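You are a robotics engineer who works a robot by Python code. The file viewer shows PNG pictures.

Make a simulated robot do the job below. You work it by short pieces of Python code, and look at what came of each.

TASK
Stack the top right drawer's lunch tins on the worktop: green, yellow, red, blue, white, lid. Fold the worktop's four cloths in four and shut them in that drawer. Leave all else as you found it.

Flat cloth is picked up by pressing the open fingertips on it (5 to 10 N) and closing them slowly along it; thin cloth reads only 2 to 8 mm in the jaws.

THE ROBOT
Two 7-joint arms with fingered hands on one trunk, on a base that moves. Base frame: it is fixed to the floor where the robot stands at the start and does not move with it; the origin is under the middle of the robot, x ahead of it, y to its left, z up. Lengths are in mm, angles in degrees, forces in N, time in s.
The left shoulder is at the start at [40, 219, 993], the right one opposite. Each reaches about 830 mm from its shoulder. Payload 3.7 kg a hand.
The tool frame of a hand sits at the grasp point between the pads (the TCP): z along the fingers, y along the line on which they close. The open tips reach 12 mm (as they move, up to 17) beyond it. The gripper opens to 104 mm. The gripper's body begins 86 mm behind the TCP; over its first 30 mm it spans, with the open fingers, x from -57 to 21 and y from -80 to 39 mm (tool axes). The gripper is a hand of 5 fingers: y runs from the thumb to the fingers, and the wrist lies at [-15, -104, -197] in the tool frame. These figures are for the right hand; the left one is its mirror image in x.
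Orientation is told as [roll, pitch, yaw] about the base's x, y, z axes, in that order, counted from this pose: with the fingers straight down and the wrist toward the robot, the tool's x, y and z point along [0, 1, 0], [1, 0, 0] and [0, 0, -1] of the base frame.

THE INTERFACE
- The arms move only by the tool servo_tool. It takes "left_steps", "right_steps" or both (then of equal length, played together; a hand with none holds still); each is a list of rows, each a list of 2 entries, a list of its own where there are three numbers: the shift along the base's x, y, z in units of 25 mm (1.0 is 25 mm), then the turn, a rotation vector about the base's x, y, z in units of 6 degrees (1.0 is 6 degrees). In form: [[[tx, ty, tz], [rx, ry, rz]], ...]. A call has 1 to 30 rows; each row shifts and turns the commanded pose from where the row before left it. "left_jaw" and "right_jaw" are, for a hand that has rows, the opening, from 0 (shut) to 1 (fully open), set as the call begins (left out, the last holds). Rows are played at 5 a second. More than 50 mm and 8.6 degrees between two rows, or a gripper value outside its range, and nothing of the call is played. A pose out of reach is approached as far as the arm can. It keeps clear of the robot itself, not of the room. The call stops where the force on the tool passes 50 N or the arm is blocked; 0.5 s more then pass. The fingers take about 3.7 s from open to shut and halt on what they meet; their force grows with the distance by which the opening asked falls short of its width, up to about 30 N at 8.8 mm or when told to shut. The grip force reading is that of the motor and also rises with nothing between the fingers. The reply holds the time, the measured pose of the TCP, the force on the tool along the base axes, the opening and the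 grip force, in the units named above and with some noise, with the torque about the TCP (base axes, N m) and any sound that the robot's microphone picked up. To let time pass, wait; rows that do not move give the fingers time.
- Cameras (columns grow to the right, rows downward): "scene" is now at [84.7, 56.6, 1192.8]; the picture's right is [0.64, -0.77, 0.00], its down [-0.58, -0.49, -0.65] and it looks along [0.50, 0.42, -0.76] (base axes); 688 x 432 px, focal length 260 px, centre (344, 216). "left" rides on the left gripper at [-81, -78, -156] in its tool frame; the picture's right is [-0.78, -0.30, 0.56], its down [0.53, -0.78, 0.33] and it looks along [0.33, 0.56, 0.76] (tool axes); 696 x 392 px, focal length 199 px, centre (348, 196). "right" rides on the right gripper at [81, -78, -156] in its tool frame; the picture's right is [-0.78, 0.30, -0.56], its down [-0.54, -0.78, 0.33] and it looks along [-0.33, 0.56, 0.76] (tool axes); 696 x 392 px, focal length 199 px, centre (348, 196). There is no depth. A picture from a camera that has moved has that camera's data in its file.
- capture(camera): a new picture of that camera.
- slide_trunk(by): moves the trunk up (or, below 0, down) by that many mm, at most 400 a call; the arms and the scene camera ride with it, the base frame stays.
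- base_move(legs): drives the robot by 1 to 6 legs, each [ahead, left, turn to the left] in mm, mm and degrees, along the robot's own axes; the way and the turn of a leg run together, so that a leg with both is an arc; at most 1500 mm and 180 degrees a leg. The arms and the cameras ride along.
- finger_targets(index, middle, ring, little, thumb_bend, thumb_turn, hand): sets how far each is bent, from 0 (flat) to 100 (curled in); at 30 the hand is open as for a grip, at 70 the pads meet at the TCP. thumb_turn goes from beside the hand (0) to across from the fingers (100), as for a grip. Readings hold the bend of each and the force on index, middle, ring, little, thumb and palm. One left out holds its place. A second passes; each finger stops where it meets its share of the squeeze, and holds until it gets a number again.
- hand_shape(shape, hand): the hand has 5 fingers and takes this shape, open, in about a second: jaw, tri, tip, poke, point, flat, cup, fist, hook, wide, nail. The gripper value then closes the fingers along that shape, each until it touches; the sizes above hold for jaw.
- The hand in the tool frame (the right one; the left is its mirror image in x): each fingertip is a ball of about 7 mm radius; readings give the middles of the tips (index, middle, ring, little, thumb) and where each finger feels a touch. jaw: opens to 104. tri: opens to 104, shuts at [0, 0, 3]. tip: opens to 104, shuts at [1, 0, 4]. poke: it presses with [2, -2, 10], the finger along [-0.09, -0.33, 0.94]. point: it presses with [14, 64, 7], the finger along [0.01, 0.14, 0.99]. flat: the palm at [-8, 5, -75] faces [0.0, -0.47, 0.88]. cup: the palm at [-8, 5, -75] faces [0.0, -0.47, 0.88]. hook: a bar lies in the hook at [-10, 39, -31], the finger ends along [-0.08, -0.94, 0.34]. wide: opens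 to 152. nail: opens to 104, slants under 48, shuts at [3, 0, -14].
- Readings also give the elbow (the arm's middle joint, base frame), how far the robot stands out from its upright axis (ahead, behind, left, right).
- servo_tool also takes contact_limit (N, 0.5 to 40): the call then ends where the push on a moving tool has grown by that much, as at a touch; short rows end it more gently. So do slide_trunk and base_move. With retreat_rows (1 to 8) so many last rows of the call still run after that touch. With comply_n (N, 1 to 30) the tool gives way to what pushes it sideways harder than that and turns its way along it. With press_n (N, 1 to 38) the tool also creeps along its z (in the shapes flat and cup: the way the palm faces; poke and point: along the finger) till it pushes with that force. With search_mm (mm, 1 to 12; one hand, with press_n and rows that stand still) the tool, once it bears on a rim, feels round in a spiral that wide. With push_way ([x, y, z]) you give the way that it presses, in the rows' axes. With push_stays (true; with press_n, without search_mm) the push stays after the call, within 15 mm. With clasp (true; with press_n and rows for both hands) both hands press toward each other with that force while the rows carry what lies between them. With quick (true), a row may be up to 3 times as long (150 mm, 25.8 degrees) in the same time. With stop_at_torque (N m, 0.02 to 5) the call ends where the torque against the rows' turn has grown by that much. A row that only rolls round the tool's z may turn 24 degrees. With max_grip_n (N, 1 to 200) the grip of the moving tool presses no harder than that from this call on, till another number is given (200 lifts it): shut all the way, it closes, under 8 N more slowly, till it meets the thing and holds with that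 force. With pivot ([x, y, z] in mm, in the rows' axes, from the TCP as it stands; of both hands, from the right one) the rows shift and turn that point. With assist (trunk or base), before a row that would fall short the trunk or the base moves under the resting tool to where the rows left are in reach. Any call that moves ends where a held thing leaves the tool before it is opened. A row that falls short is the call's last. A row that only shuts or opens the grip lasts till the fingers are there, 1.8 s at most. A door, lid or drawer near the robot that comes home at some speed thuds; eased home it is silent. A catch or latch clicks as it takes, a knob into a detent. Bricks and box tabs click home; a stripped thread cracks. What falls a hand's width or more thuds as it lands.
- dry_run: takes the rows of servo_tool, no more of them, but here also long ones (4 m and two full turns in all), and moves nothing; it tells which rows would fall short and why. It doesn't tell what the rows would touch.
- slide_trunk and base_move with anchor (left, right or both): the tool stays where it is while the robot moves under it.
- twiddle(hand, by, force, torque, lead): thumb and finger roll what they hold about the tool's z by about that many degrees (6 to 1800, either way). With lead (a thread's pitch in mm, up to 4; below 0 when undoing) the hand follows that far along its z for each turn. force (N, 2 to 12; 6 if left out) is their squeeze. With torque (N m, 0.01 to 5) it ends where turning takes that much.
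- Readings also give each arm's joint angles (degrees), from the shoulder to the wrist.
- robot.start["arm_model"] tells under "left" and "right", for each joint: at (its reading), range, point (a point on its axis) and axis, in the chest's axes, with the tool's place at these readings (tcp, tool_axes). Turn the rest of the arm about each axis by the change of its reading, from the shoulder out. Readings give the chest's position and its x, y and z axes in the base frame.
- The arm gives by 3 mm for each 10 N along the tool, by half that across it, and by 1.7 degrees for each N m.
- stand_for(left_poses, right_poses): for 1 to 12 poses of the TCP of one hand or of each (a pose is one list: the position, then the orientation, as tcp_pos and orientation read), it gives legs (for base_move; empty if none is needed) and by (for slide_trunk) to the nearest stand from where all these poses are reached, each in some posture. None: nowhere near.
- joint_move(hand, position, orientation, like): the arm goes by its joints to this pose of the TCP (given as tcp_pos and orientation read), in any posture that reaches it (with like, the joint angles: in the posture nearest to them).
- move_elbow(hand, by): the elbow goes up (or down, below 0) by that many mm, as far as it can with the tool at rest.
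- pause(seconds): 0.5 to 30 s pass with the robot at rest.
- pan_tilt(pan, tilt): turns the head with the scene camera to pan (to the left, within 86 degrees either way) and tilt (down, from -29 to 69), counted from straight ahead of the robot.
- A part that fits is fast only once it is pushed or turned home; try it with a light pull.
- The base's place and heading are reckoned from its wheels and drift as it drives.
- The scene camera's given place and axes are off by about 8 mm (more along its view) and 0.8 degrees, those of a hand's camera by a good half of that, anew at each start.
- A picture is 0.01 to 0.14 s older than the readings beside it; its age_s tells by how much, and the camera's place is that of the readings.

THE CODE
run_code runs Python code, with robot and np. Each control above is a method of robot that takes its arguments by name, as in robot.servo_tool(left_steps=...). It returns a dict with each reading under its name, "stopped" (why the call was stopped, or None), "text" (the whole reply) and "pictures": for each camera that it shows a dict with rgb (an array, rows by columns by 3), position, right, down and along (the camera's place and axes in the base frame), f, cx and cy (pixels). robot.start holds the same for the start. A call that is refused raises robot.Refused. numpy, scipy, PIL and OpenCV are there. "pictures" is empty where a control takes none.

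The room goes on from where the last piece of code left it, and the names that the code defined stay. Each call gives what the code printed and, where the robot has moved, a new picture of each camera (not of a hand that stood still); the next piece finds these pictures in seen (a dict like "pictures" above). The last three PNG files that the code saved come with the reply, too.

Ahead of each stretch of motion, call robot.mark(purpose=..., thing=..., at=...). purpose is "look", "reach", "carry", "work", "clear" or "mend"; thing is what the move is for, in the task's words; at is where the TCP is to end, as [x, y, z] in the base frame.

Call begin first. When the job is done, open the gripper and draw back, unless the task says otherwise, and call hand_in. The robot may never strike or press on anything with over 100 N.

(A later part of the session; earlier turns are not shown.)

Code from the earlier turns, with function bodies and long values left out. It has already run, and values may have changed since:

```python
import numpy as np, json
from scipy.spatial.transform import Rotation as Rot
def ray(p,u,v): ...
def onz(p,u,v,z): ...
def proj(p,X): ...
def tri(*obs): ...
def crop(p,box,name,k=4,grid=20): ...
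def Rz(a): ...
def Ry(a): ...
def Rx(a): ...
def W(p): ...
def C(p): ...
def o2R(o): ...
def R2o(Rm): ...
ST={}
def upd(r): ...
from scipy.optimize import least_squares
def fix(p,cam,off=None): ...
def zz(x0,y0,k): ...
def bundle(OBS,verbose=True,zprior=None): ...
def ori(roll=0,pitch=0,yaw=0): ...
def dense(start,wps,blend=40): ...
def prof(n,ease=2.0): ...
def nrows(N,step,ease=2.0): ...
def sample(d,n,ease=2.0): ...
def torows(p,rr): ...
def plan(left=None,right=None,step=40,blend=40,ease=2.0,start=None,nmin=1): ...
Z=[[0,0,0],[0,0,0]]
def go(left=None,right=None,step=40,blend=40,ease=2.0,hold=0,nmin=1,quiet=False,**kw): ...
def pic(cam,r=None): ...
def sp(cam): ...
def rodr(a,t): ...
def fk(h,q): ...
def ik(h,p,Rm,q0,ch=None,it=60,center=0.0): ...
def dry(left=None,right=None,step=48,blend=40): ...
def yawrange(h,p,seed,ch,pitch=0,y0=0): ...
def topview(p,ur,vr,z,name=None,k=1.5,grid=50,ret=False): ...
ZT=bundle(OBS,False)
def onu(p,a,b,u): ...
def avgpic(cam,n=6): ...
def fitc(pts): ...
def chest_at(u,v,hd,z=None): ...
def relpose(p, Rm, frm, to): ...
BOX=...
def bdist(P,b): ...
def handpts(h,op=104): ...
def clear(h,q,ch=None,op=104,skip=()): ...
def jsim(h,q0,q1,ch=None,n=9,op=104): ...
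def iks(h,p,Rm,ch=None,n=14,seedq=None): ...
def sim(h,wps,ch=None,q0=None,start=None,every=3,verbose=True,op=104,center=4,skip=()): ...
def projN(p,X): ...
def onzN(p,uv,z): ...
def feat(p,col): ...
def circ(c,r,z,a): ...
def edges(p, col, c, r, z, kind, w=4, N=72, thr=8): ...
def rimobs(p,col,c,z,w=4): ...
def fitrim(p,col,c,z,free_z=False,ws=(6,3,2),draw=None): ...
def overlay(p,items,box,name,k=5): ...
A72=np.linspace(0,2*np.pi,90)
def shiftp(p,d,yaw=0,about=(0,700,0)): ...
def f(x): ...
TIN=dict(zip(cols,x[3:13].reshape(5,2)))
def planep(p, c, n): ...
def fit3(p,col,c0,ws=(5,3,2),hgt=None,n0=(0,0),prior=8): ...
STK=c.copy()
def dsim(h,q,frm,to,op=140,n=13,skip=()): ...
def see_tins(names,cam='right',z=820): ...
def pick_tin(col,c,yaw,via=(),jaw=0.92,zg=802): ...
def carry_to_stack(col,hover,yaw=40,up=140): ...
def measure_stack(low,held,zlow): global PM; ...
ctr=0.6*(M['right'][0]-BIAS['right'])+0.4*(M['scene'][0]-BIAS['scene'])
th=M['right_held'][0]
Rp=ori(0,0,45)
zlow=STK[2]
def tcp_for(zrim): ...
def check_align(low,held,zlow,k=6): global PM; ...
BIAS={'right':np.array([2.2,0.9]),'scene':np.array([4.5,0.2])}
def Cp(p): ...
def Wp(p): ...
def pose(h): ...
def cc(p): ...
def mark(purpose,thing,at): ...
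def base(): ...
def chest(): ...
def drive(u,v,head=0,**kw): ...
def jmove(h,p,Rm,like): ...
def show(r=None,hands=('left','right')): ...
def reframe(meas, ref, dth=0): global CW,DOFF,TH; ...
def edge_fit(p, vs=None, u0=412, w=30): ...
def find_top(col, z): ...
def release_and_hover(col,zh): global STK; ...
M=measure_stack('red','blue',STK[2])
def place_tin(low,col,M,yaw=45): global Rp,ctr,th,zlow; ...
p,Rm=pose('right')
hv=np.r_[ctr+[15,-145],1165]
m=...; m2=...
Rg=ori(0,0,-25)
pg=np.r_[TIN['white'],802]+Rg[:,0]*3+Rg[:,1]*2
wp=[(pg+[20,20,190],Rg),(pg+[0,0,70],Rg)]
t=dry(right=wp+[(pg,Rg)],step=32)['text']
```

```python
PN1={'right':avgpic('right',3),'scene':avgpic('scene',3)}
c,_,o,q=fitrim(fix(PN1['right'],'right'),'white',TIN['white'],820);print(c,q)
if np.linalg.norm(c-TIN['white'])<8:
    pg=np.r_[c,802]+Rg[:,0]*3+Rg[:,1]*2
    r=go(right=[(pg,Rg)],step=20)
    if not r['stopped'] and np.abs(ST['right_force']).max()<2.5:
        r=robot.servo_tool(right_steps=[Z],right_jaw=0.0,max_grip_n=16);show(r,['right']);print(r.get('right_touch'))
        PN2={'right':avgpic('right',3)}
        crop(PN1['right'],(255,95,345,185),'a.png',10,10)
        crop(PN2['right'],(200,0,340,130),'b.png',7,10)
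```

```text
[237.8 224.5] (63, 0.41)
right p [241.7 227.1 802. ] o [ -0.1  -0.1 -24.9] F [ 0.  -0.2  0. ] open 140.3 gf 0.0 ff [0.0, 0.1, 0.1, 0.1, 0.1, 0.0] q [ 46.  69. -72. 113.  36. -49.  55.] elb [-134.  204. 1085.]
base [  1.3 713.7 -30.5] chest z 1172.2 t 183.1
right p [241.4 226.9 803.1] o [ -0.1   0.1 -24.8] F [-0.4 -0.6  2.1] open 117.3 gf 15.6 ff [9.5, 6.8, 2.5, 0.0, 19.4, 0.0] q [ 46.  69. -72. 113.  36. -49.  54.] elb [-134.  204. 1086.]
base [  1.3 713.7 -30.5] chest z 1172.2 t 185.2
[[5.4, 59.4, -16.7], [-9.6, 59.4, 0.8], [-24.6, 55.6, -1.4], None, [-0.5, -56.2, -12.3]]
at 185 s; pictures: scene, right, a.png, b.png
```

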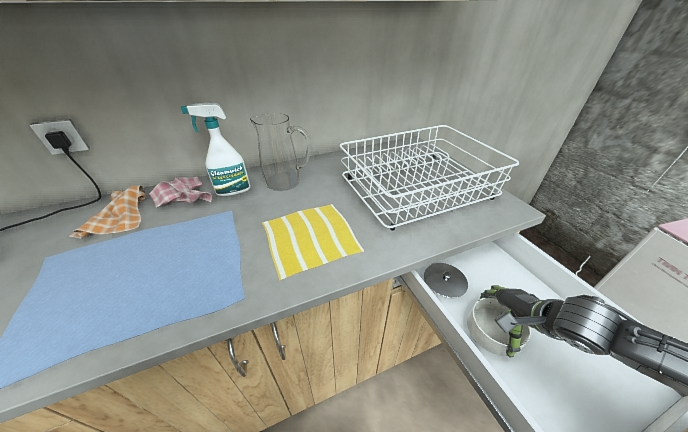

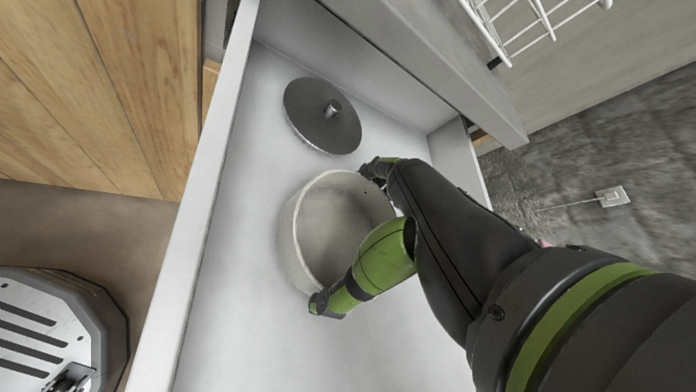

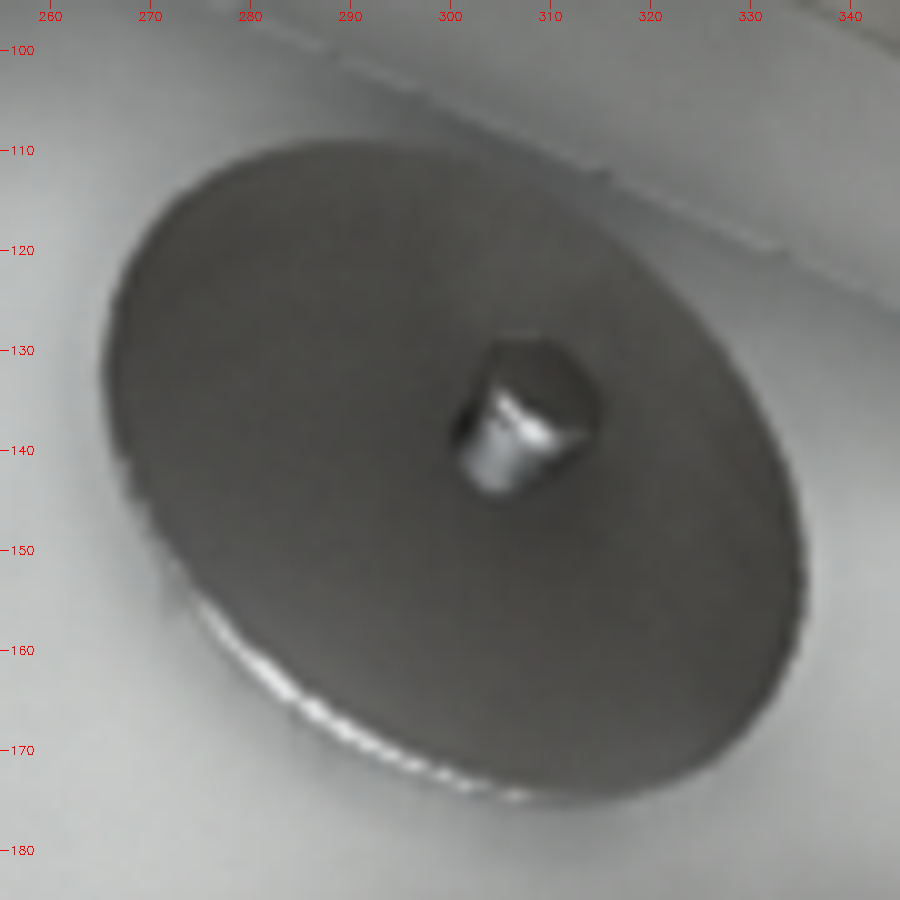

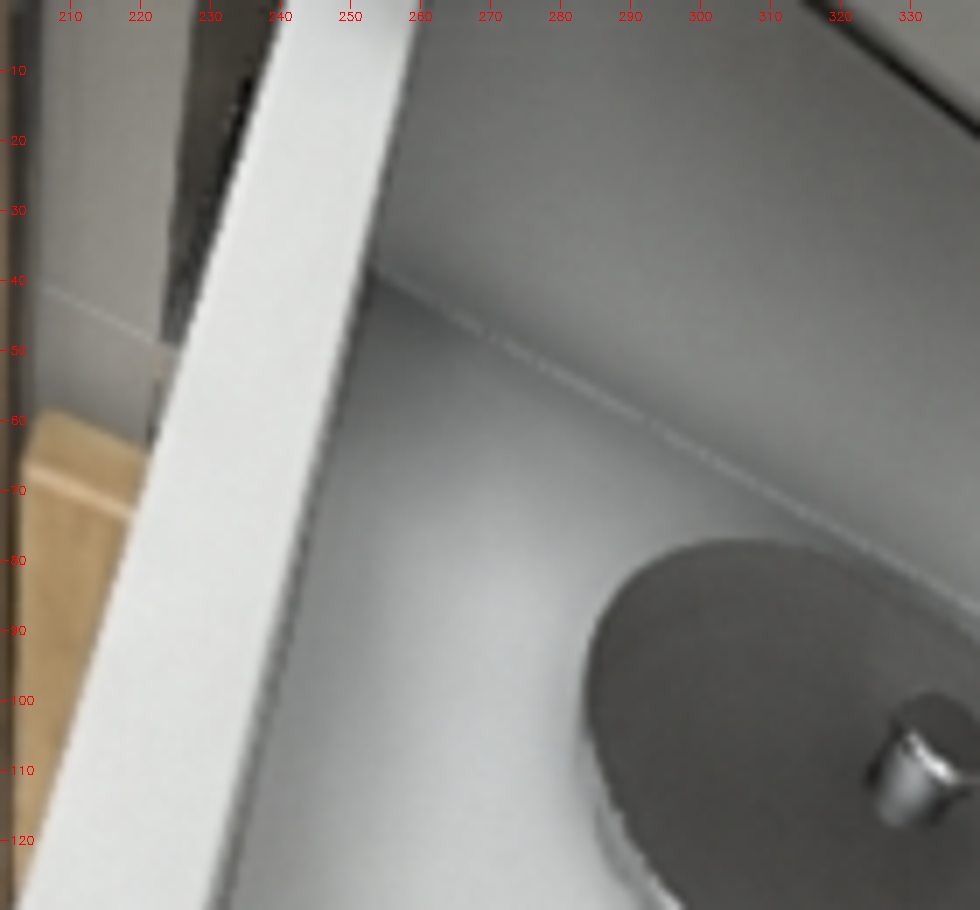

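```python
def fitlid(p,c,z,free_z=False,r_=58,ws=(8,4,2)):
    c=np.array(c[:2],float)
    for w in ws:
        uv,ok,fc=edges(p,'lid',c,r_,z,'out',w);uv=uv[ok]
        f=lambda x:np.linalg.norm(onzN(p,uv,x[2] if free_z else z)[:,:2]-x[:2],axis=1)-r_
        sol=least_squares(f,np.r_[c,z] if free_z else c,loss='cauchy',f_scale=0.7);c=sol.x[:2]
        if free_z: z=sol.x[2]
    return c,z,(len(uv),round(float(np.median(np.abs(sol.fun))),2))
N1=fix(PN1['right'],'right');N2=fix(PN2['right'],'right')
for p_ in(N1,N2,fix(PN1['scene'],'scene')): print(fitlid(p_,[400,228],780,True),fitlid(p_,[400,228],780))
n1=zz(255,95,10);n2=zz(200,0,7)
cl=fitlid(N1,[400,228],780,True)[0]
def onaxis(p,uv,c):
    o,d=ray(p,*uv);t=((c-o[:2])@d[:2])/(d[:2]@d[:2]);return o+t*d
print('knob top',onaxis(N1,n1(546,388),cl),onaxis(N2,n2(945,732),cl),tri((N1,*n1(546,388)),(N2,*n2(945,732))))
zk=onaxis(N1,n1(546,388),cl)[2]
print('knob dia',fitc([onz(N1,*n1(*x),zk) for x in[(527,337),(488,370),(602,410),(560,440),(580,360)]]),'base near',onz(N1,*n1(490,493),780),onz(N1,*n1(452,440),780))
print('floor/back',onz(N1,*n1(600,176),772),onz(N1,*n1(780,255),772))
PLACE=(85,1042,35.5)
r=carry_to_stack('white lunch tin',[552,1245,1170],up=160)
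STK[:2]=find_top('blue',STK[2]);print(STK)
M=measure_stack('blue','white',STK[2])
```

```text
(array([403. , 227.4]), np.float64(778.5284702748687), (67, 0.4)) (array([401.4, 228. ]), 780, (68, 0.45))
(array([401.8, 227.6]), np.float64(779.0123386405317), (66, 0.35)) (array([400.6, 228.2]), 780, (66, 0.47))
(array([396.7, 229.7]), np.float64(785.2680056238194), (72, 0.4)) (array([399.6, 225.5]), 780, (72, 0.68))
knob top [402.7 226.9 798.3] [402.9 227.3 798.2] (array([403.3, 226.8, 797.8]), array([0.2, 0.2]))
knob dia (array([402.7, 226.8]), np.float64(9.135056620501521), array([-0.3,  0.2,  0.1, -0.1,  0.1])) base near [394.8 228.1 780. ] [402.5 234.6 780. ]
floor/back [476.6 205.8 772. ] [475.6 168.4 772. ]
0 (78, 'dfloor', 'tip', 2) [103.  33. -69. 102.  73. -99.  60.] (66, 'kettle', 'tip', np.float64(1.0))
13 rows: every row is in reach
right p [ 377.2  370.2 1168.7] o [ -0.1   0.  -26.4] F [ 0.1 -0.3 -1.4] open 115.7 gf 16.5 ff [8.8, 8.9, 4.8, 0.1, 22.4, 0.1] q [  99.   32.  -64.  103.   70. -102.   60.] elb [  83.  233. 1227.]
base [  1.3 713.7 -30.5] chest z 1172.2 t 189.3
  * cut short: leg 1
right p [ 548.7 1243.7 1168.5] o [-0.2  0.1 39.8] F [ 0.   0.4 -1.4] open 115.9 gf 15.8 ff [8.9, 9.2, 5.1, 0.0, 22.2, 0.1] q [  99.   32.  -64.  103.   70. -102.   60.] elb [ 557.  917. 1226.]
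base [  85.9 1042.4   35.8] chest z 1172.3 t 192.5
[ 545.2 1389.3 1097.7]
right blue [ 543.9 1390. ] (67, 0.54) 3d [ 542.7 1388.6 1099.4] [-0.6 -0.6] (70, 0.01)
   held tool [ -1.5  -0.4 -18.1] tilt [2.5 0.9] (56, 0.2)
scene blue [ 545.8 1390.3] (70, 0.46) 3d [ 543.3 1388.5 1099.6] [-0.3  0.1] (73, 0.06)
   held tool [ -2.1  -1.  -20.1] tilt [0.8 0.3] (67, 0.24)
at 192 s; pictures: scene, right, left
```

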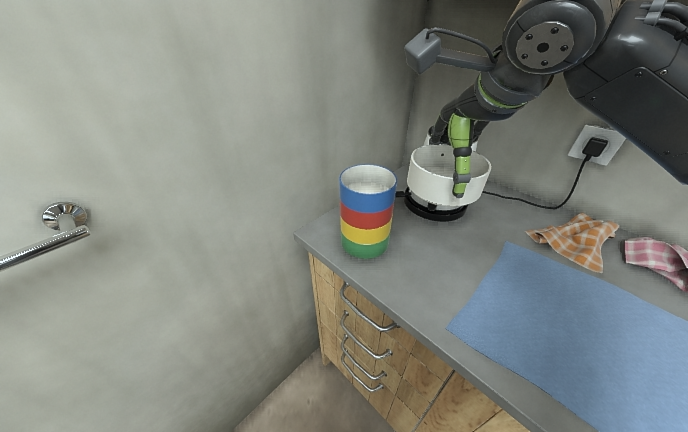

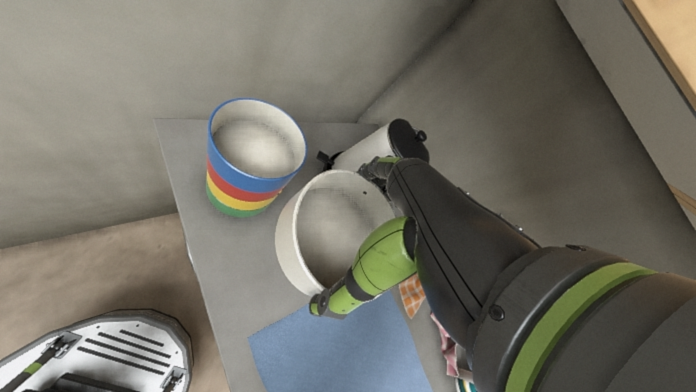

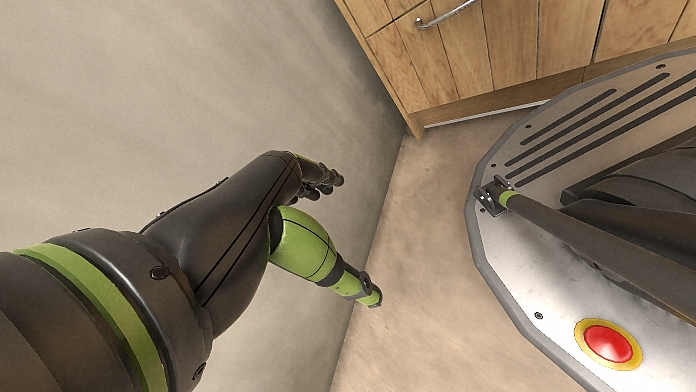

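```python
def fit3(p,col,c0,ws=(5,3,2),hgt=None,n0=(0,0),prior=8):
    x=np.r_[c0,n0]
    for w in ws:
        q=planep(p,x[:3],[x[3],x[4],1]);o=rimobs(q,col,[0,0],0,w)
        if hgt:
            uv,ok,fc=edges(q,col,[0,0],58,-hgt,'out',w);o.append(('bot',uv[ok&(fc>15)]))
        def f(x):
            q=planep(p,x[:3],[x[3],x[4],1])
            return np.concatenate([np.linalg.norm(onzN(q,uv,-hgt if k=='bot' else 0)[:,:2],axis=1)-{'mid':56.9,'in':54.7,'bot':58}[k] for k,uv in o if len(uv)]+[x[3:5]*prior])
        sol=least_squares(f,x,loss='cauchy',f_scale=0.5,x_scale=[1,1,1,.02,.02]);x=sol.x
    return x[:3],np.degrees(x[3:5]),o,(len(sol.fun),round(float(np.median(np.abs(sol.fun))),2))
pr,Rr=pose('right')
for cam,box,nm in(('right',(260,150,420,330),'a.png'),('scene',(395,125,505,220),'b.png')):
    p_=fix(PM[cam],cam);c3,tl3,o3,q3=fit3(p_,'white',pr+Rr@[-2,-1,-18],hgt=44);print(cam,Rr.T@(c3-pr),tl3,q3);M[cam+'_held']=(Rr.T@(c3-pr),tl3)
    q=planep(p_,c3,np.r_[np.radians(tl3),1])
    overlay(p_,[(uv,(255,0,255)) for k,uv in o3]+[(projN(q,circ([0,0],58,-44,A72)),(0,0,255))],box,nm,5 if cam=='right' else 8)
```

```text
right [ -2.    0.6 -17.8] [0.3 1.4] (77, 0.32)
scene [ -1.6  -2.3 -20.5] [1.2 0.5] (96, 0.39)
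at 192 s; pictures: a.png, b.png
```

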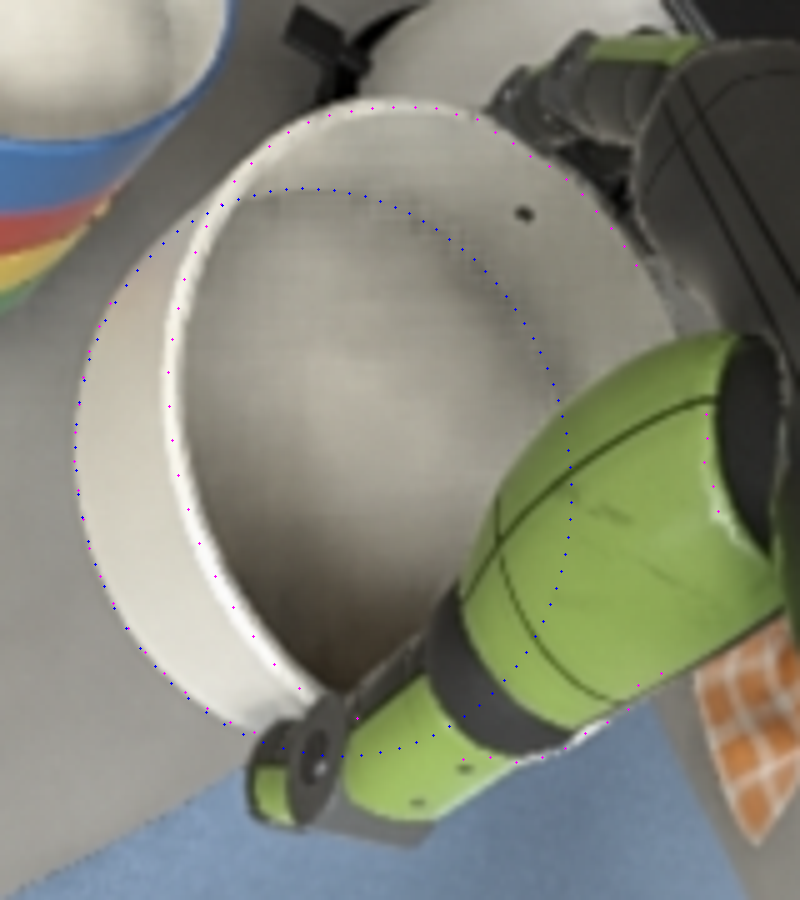

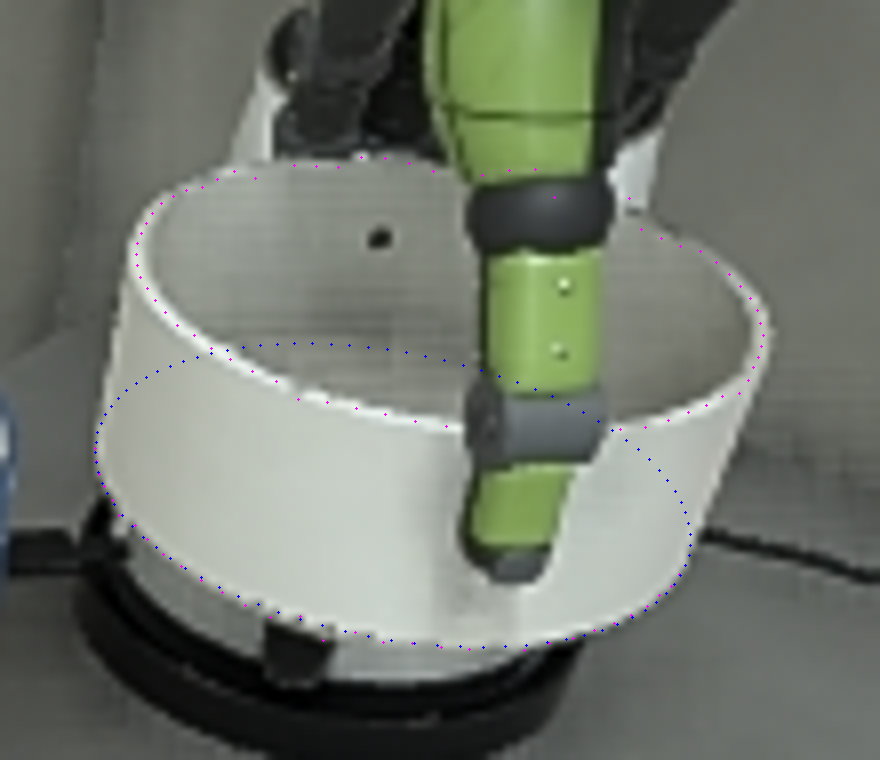

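```python
M['right_held']=(np.array([-1.8,0.0,-17.6]),M['right_held'][1])
r=place_tin('blue','white',M)
```

```text
[ 541.9 1389.5] [ 540.8 1391.2 1136.1] [ 0.3 -1.5 45. ]
before [ 0.6 -1.9 56.1] [ 0.3 -1.6 44.8]
  * stopped in row 9 (right hand): the force on the tool changed by as much as was asked; the commanded pose now lies on the row's line, as far along as the tool got
right p [ 540.5 1391.6 1125.8] o [ 0.3 -1.4 45.3] F [-0.1 -0.3  0.2] open 114.4 gf 16.5 ff [9.4, 8.1, 4.0, 0.0, 21.7, 0.0] q [ 97.  11. -71.  78.  61. -89.  53.] elb [ 524. 1032. 1216.]
base [  85.9 1042.4   35.8] chest z 1172.3 t 197.9
rim above lower rim [-0.3  0.5 45.7] [-0.06, 0.08, 0.0]
right p [ 540.2 1391.  1124.7] o [ 0.4 -1.2 45.3] F [0.7 0.3 7.9] open 114.3 gf 16.5 ff [9.9, 8.2, 4.7, 0.0, 22.8, 0.0] q [ 96.  11. -71.  78.  61. -89.  53.] elb [ 524. 1032. 1215.]
base [  85.9 1042.4   35.8] chest z 1172.4 t 198.9
pressed [-0.5 -0.2 44.6] [-0.32, 0.37, 0.01]
held centre [ 541.3 1389.4 1142.3] target [ 541.9 1389.5]
at 199 s; pictures: scene, right, a.png, b.png
```

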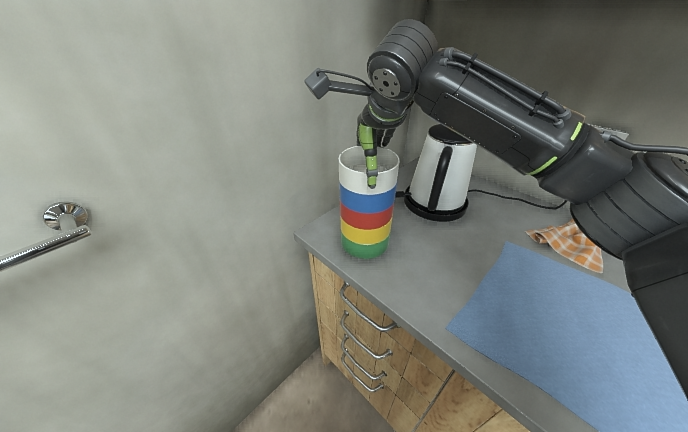

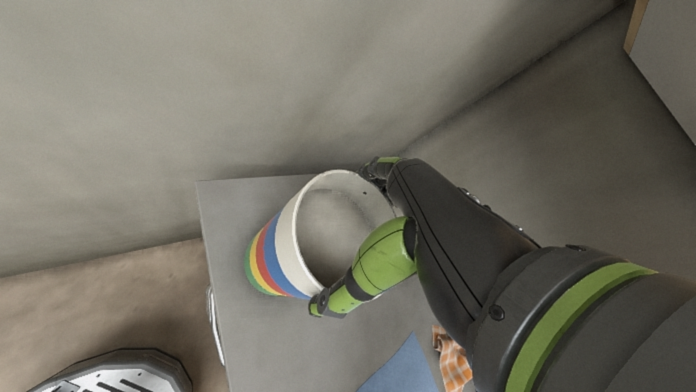

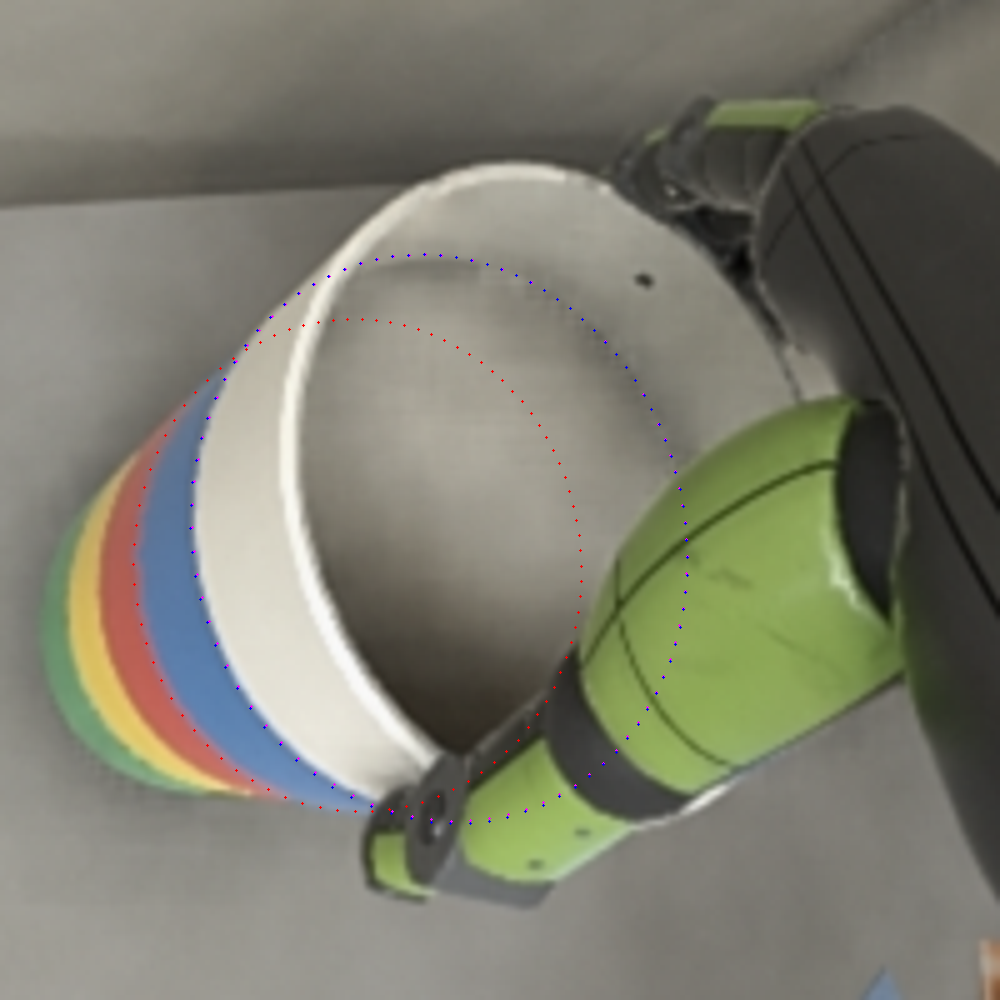

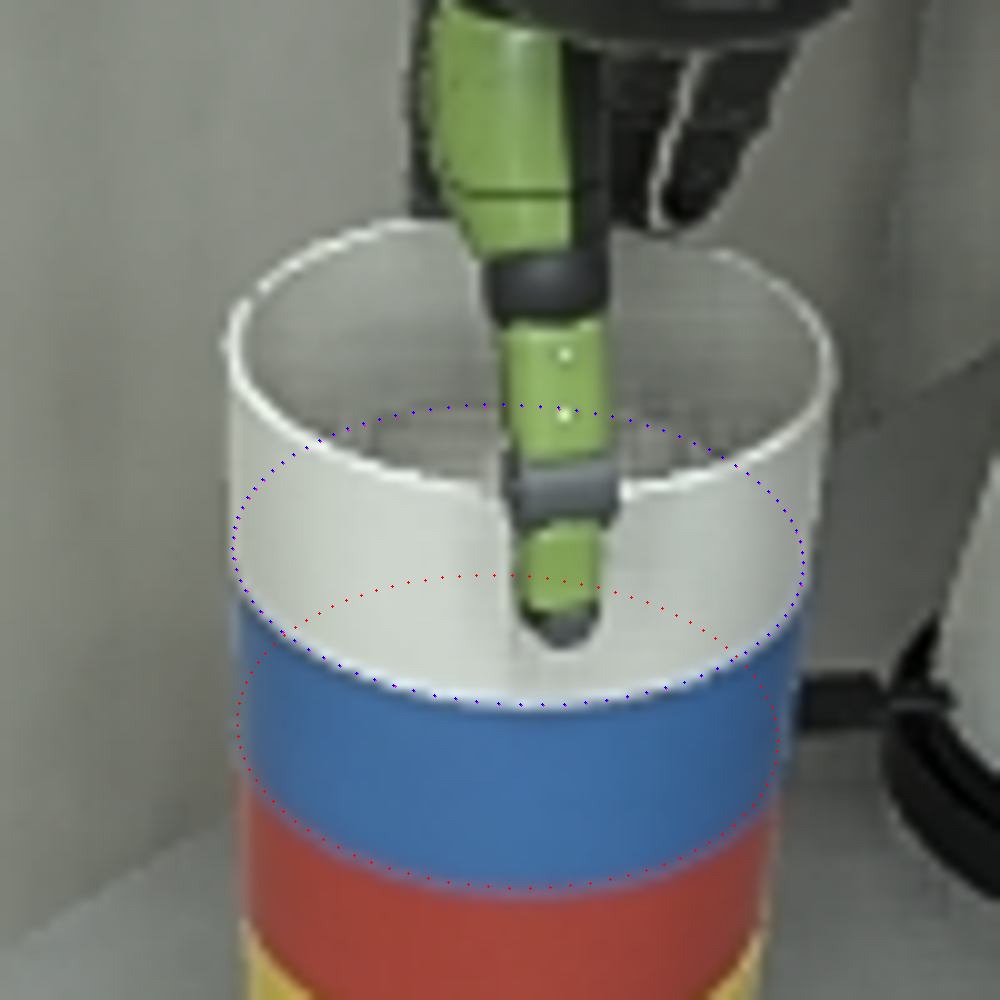

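```python
p,Rm=pose('right');hv=np.r_[ctr+[15,-145],1195]
t=dry(right=[(p+[0,0,66],Rm),(hv,ori(0,0,40))],step=30)['text']
if 'every row' in t:
    release_and_hover('white',1195)
    crop(sp('scene'),(320,130,420,270),'a.png',7,0)
    PK=(-10,705,-32)
    q=np.array(ST['right_joint angles']);print(dsim('right',q,base(),PK),dsim('left',ST['left_joint angles'],base(),PK))
    mark('reach','lid',[403,227,790])
    r=drive(*PK);show(r,['right'])
    r=robot.hand_shape(shape='tip',hand='right');upd(r);print(ST['right_fingertips'],ST['right_bend'],ST['right_opening'])
```

```text
8 rows: every row is in reach
right p [ 556.4 1244.4 1189.2] o [-0.3 -0.6 39.9] F [ 0.3 -0.2 -0.2] open 140.4 gf 0.1 ff [0.1, 0.1, 0.1, 0.0, 0.1, 0.0] q [ 101.   31.  -63.  100.   70. -103.   57.] elb [ 554.  923. 1234.]
base [  85.9 1042.4   35.8] chest z 1173.3 t 204.1
right bias [1.8 0.2] (72, 0.18) [1.8 0.1 0.1] [ 0.  -0.3] (74, 0.16)
scene bias [4.4 0.8] (72, 0.43) [ 1.7 -1.3  1.8] [0.6 0.4] (74, 0.25)
(60, 'kettle', 'tip', np.float64(0.0)) (110, 'hnd', 'fing', np.float64(1.0))
  * cut short: leg 1
right p [ 355.8  347.8 1189.1] o [ -0.3  -0.6 -27.7] F [-0.  -0.1 -0.1] open 140.4 gf 0.1 ff [0.1, 0.1, 0.0, 0.0, 0.1, 0.0] q [ 100.   31.  -63.  100.   70. -103.   57.] elb [  59.  227. 1234.]
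base [-13.9 706.8 -31.9] chest z 1173.2 t 207.6
[[-0.2, 58.0, 1.8], [-9.7, -2.5, -43.7], [-26.3, -7.5, -49.2], [-36.9, -9.2, -57.8], [1.0, -60.1, 1.6]] [30.0, 91.0, 91.0, 93.0, 33.0, 97.0] 98.9
at 209 s; pictures: scene, right, left, a.png
```

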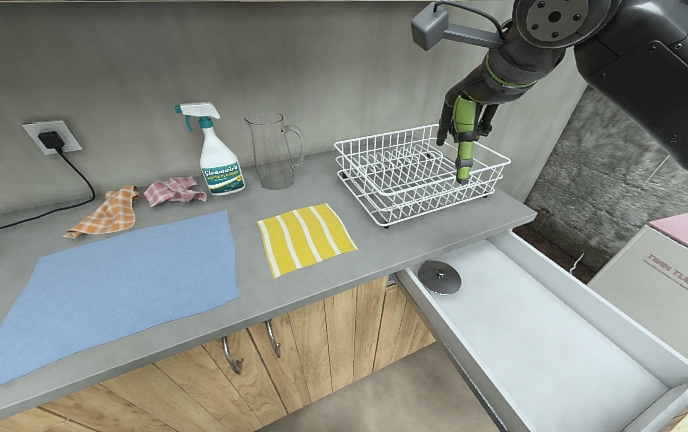

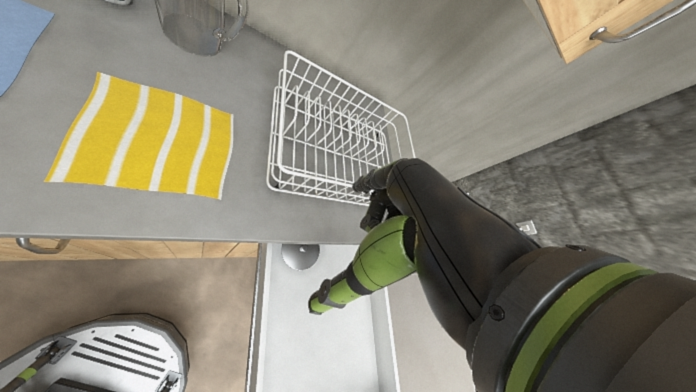

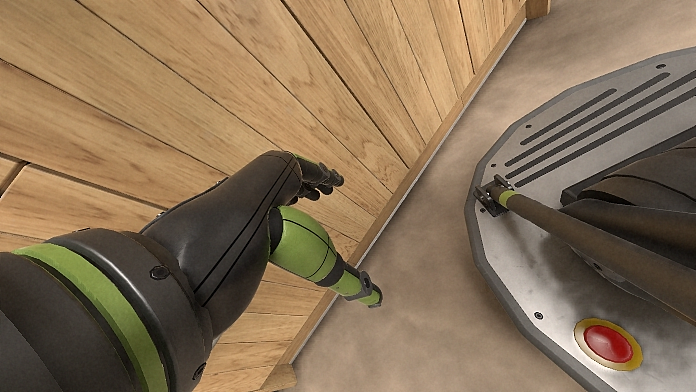

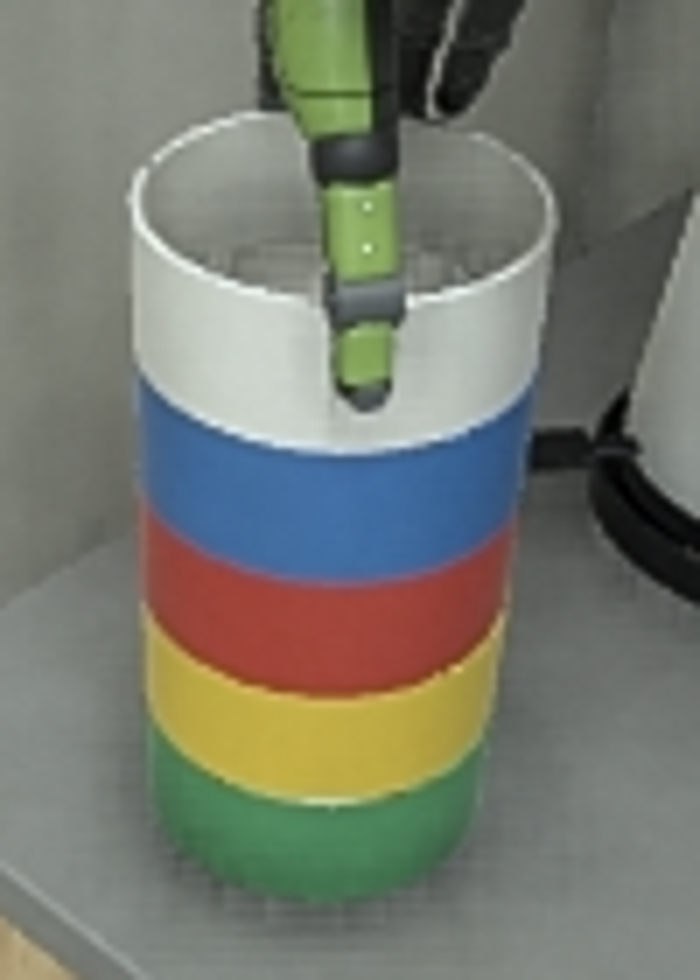

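```python
Sx=fix(avgpic('scene',3),'scene');Rx_=sp('right')
cl,_,q=fitlid(Sx,[398,225],781,ws=(10,6,3,2));print(cl,q)
print('edge',[onz(Rx_,a,b,ZT) for a,b in((200,226),(300,228.5),(100,223))])
Rl=Ry(-28)@ori(0,0,-90);print(Rl)
pk=np.r_[cl,792]
ppre=pk-Rl[:,2]*60
wp=[([250,270,980],Ry(-20)@ori(0,0,-70)),(pk-Rl[:,2]*140+[-25,0,0],Rl),(ppre,Rl)]
BOX['counter']=([392,-90,882],[1030,1565,914]);BOX['rack']=([497,-45,914],[830,372,1043])
print(sim('right',wp+[(pk,Rl)],verbose=True,op=40,skip=('dfloor',)));t=dry(right=wp+[(pk,Rl)],step=34)['text']
```

```text
[384.8 218.3] (71, 0.83)
edge [array([419.3, 463.8, 914. ]), array([419.4, 278.5, 914. ]), array([419.9, 580.4, 914. ])]
[[ 0.9  0.   0.5]
 [ 0.  -1.   0. ]
 [ 0.5  0.  -0.9]]
0 [ 355.  347. 1189.] q [ 102.   31.  -65.   99.   71. -102.   58.] err 0 0 elb [  54.  226. 1241.] (176, 'rack', 'tip')
3 [ 319.  321. 1117.] q [ 98.  44. -73. 117.  64. -96.  80.] err 0 0 elb [  -5.  195. 1211.] (163, 'rack', 'tip')
6 [ 283.  294. 1045.] q [ 90.  54. -80. 129.  52. -94. 100.] err 0 0 elb [ -56.  182. 1178.] (151, 'counter', 'tip')
9 [258. 265. 976.] q [ 80.  60. -85. 133.  37. -92. 118.] err 0 0 elb [ -89.  181. 1144.] (114, 'dleft', 'tip')
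12 [287. 228. 927.] q [ 71.  56. -84. 122.  30. -88. 131.] err 0 0 elb [ -75.  186. 1114.] (90, 'counter', 'tip')
15 [338. 218. 865.] q [ 64.  46. -83. 106.  24. -83. 133.] err 0 0 elb [ -32.  203. 1073.] (42, 'counter', 'tip')
18 [385. 218. 792.] q [ 57.  35. -82.  88.  17. -74. 133.] err 0 0 elb [   7.  235. 1028.] (26, 'counter', 'fing')
(0, (26, 'counter', 'fing', 18), array([ 56.7,  35.4, -81.5,  88.2,  16.8, -74.4, 132.7]))
16 rows: every row is in reach
at 209 s; pictures: scene
```

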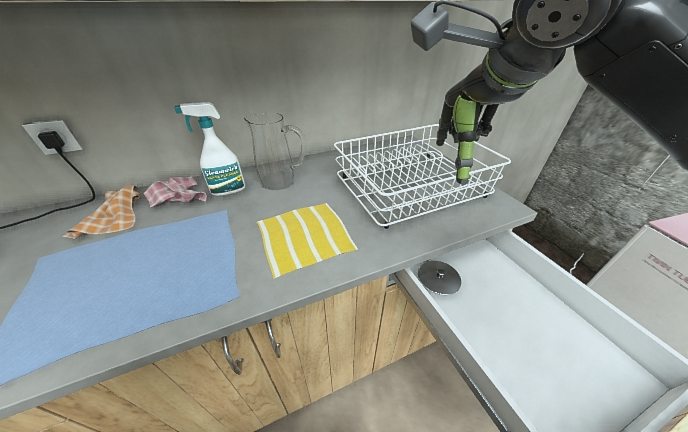

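```python
Rx_=fix(avgpic('right',2),'right')
e=edge_fit(Rx_,vs=np.arange(150,700,10.),u0=390);print(e)
topview(Rx_,(330,450),(150,500),ZT,'a.png',k=3,grid=25)
ue=e[0]+np.tan(np.radians(e[1]))*(220-700);print('edge at lid',ue)
if 370<ue<400:
    BOX['counter']=([ue-2,-90,882],[1030,1565,914])
    print(sim('right',wp+[(pk,Rl)],verbose=False,op=40,skip=('dfloor',)))
    mark('reach','lid',pk)
    r=go(right=wp,step=34,ease=3,right_jaw=0.42)
    PO={'right':avgpic('right',3),'scene':avgpic('scene',3)}
    for cam in PO: print(cam,fitlid(fix(PO[cam],cam),cl,779,True),fitlid(fix(PO[cam],cam),cl,779))
    print(ST['right_fingertips'])
```

```text
(np.float64(406.59080880035293), np.float64(2.2360692245103895), np.int64(36), 49)
edge at lid 387.84844267502024
(0, (21, 'counter', 'fing', 18), array([ 56.7,  35.4, -81.5,  88.2,  16.8, -74.4, 132.7]))
right p [356.4 218.  844.4] o [ 28.   0. -90.] F [-0.7  0.3  0.3] open 42.7 gf 0.0 ff [0.0, 0.0, 0.0, 0.0, 0.0, 0.1] q [ 56.  42. -75. 101.  19. -82. 129.] elb [ -23.  219. 1040.]
base [-13.9 706.8 -31.9] chest z 1173.3 t 212.3
right (array([386.7, 221.5]), np.float64(780.1587339550599), (45, 0.31)) (array([386.5, 221.2]), 779, (45, 0.32))
scene (array([377.8, 228. ]), np.float64(793.3049855930329), (58, 0.97)) (array([386.6, 217.4]), 779, (61, 1.57))
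[[0.0, 28.9, 4.6], [-8.5, -4.2, -46.6], [-24.7, -6.8, -54.5], [-37.2, -8.1, -62.1], [0.0, -30.3, 2.8]]
at 212 s; pictures: scene, right, a.png
```

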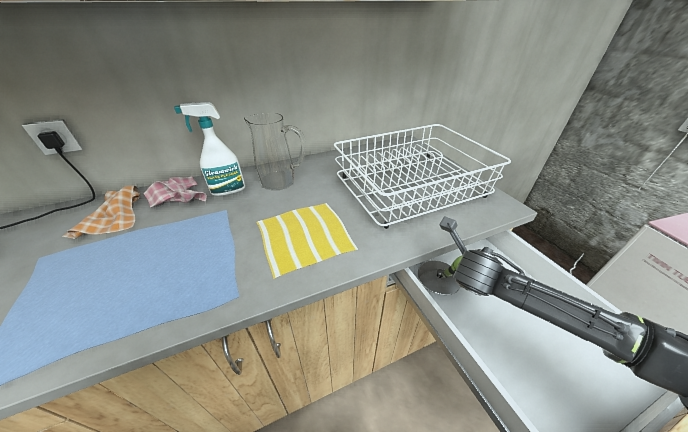

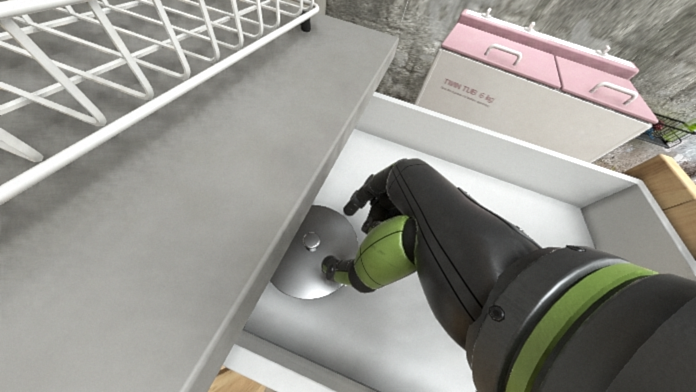

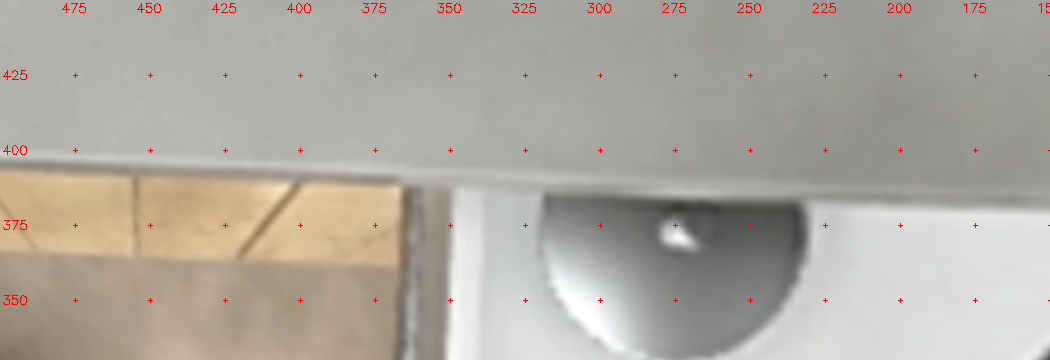

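```python
Rx_=fix(PO['right'],'right');pr,Rr=pose('right');ft=pr+np.array(ST['right_fingertips'])@Rr.T
cl=np.array([386.6,221.3])
def ball(p,c,r_=7):
    d=c-p['position'];d/=np.linalg.norm(d);a=np.cross(d,[0,0,1.]);a/=np.linalg.norm(a);b=np.cross(d,a)
    return projN(p,c+r_*(np.outer(np.cos(A72[::3]),a)+np.outer(np.sin(A72[::3]),b)))
overlay(Rx_,[(ball(Rx_,ft[0]),(255,0,0)),(ball(Rx_,ft[4]),(255,0,0)),(projN(Rx_,circ(cl,9,798,A72[::3])),(0,0,255)),(projN(Rx_,circ(cl,58,779.5,A72)),(0,0,255))],(265,180,385,305),'a.png',8)
```

```text
at 212 s; pictures: a.png
```

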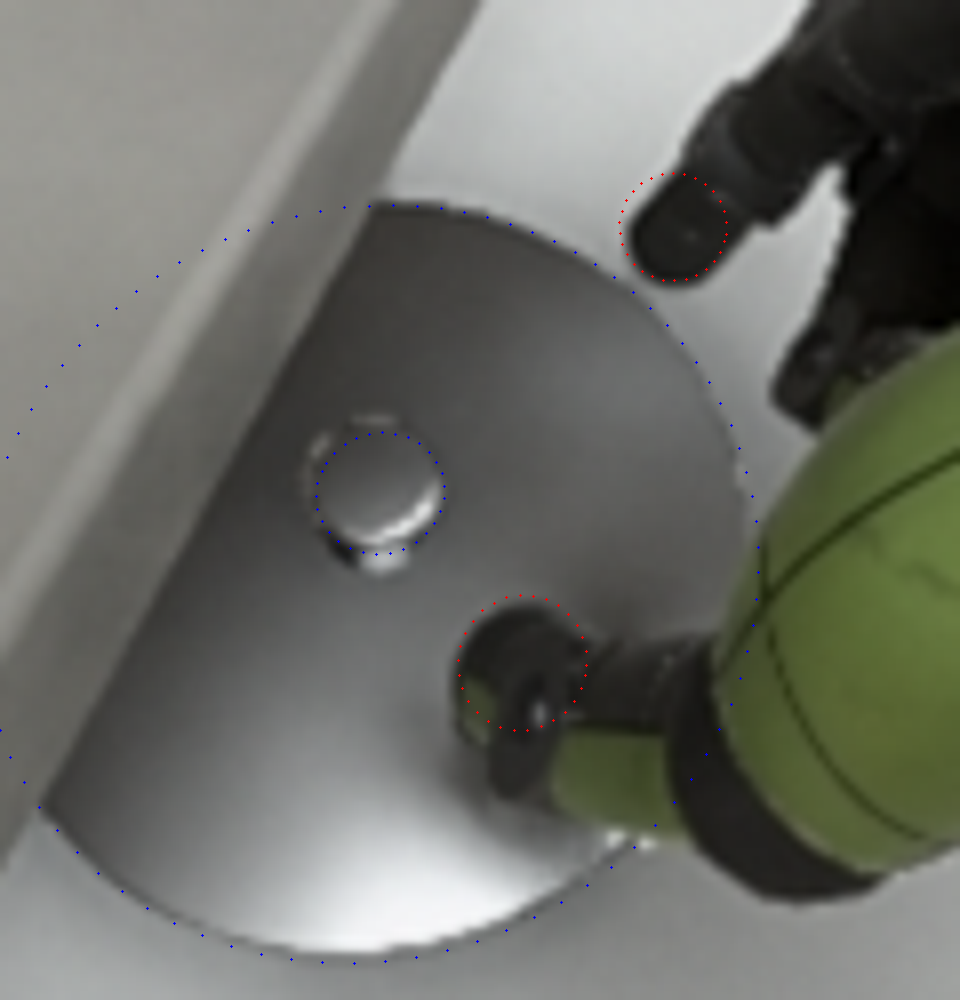

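```python
ck=onz(Rx_,265+372/8-0.3,180+483/8-0.9,798);print(ck)
pk=np.r_[ck[:2],790.0]-Rl[:,2]*3.5
mark('reach','lid',pk)
r=go(right=[(pk,Rl)],step=12)
if not r['stopped'] and np.abs(ST['right_force']).max()<3:
    r=robot.servo_tool(right_steps=[Z],right_jaw=0.0,max_grip_n=14);show(r,['right']);print(r.get('right_touch'),ST['right_fingertips'])
```

```text
[389.1 219.6 798. ]
right p [388.5 219.7 793.4] o [ 28.1   0.  -90. ] F [-0.9  0.2  0.7] open 42.7 gf 0.1 ff [0.1, 0.0, 0.0, 0.1, 0.2, 0.0] q [ 55.  35. -78.  88.  16. -75. 130.] elb [   7.  240. 1019.]
base [-13.9 706.8 -31.9] chest z 1172.4 t 214.0
right p [387.7 219.3 794. ] o [ 28.1   0.  -90. ] F [-1.2 -0.1  1.7] open 10.8 gf 5.9 ff [6.6, 0.0, 0.0, 0.0, 8.9, 0.0] q [ 55.  35. -78.  88.  16. -75. 130.] elb [   7.  239. 1019.]
base [-13.9 706.8 -31.9] chest z 1172.4 t 216.1
[[0.6, 9.2, 2.4], None, None, None, [-1.4, -11.7, 5.5]] [[1.7, 12.4, 3.7], [-8.1, -3.5, -51.9], [-25.2, -7.0, -60.0], [-36.2, -7.2, -65.5], [0.9, -13.3, 3.5]]
at 216 s; pictures: scene, right
```

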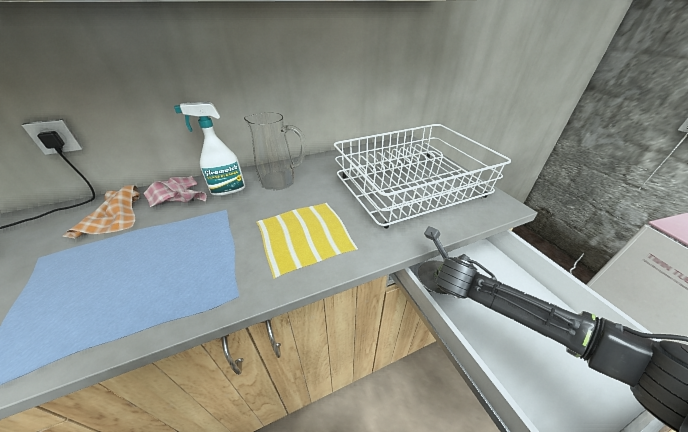

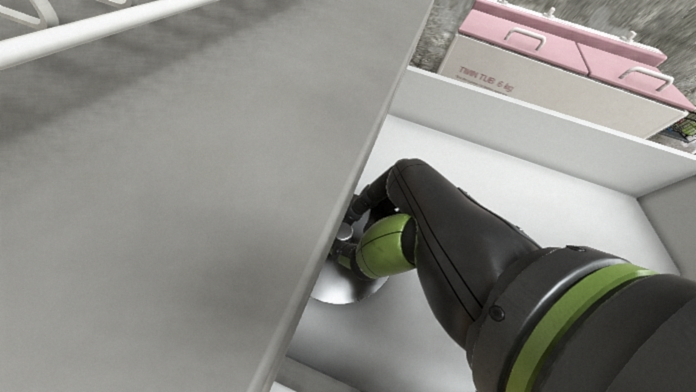

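```python
p,Rm=pose('right')
mark('carry','lid',[290,250,940])
r=go(right=[(p+[-15,0,22],Rl),(p+[-105,5,50],Rl),([280,245,940],Rl)],step=22,blend=20,ease=3)
print(r.get('right_touch'),ST['right_fingertips'])
PP={'right':avgpic('right',3),'scene':avgpic('scene',3)}
def fitlid3(p,c0,n0=(0,0),ws=(8,4,2),sign=None):
    x=np.r_[c0,n0]
    for w in ws:
        q=planep(p,x[:3],[x[3],x[4],1])
        uv,ok,fc=edges(q,sign or 'lid',[0,0],58,0,'out',w,thr=6);uv=uv[ok]
        def f(x):
            q=planep(p,x[:3],[x[3],x[4],1]);return np.r_[np.linalg.norm(onzN(q,uv,0)[:,:2],axis=1)-58,x[3:5]*5,(x[:3]-c0)/6]
        sol=least_squares(f,x,loss='cauchy',f_scale=0.5,x_scale=[1,1,1,.02,.02]);x=sol.x
    return x[:3],np.degrees(x[3:5]),uv,(len(uv),round(float(np.median(np.abs(sol.fun))),2))
pr,Rr=pose('right');c0=pr+Rr@[1,-1,3.5]-[0,0,10.5]
for cam,nm in(('right','a.png'),('scene','b.png')):
    p_=fix(PP[cam],cam);c3,tl3,uv,q3=fitlid3(p_,c0);print(cam,c3-c0,tl3,q3)
    u0=projN(p_,c0);hw=80 if cam=='right' else 50
    overlay(p_,[(uv,(255,0,255)),(projN(p_,circ(c0,58,c0[2],A72)),(0,0,255))],(int(u0[0]-hw),int(u0[1]-hw),int(u0[0]+hw),int(u0[1]+hw)),nm,450//hw)
```

```text
right p [279.7 244.6 939.4] o [ 28.   -0.1 -90. ] F [-0.7  0.3 -0.5] open 12.0 gf 14.2 ff [14.9, 0.0, 0.0, 0.0, 20.9, 0.0] q [ 61.  54. -70. 126.  28. -97. 130.] elb [ -74.  196. 1080.]
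base [-13.9 706.8 -31.9] chest z 1172.5 t 219.2
[[1.5, 8.8, 3.2], None, None, None, [-1.3, -11.3, 3.1]] [[0.5, 11.5, 3.5], [-8.1, -2.0, -58.1], [-24.6, -3.6, -64.7], [-37.8, -4.6, -70.5], [-0.1, -12.6, 3.0]]
right [-1.4  1.1 -2.3] [-2.   2.5] (54, 0.12)
scene [-4.5  1.3  2.8] [-1.5  1.4] (63, 0.34)
at 219 s; pictures: scene, right, a.png, b.png
```

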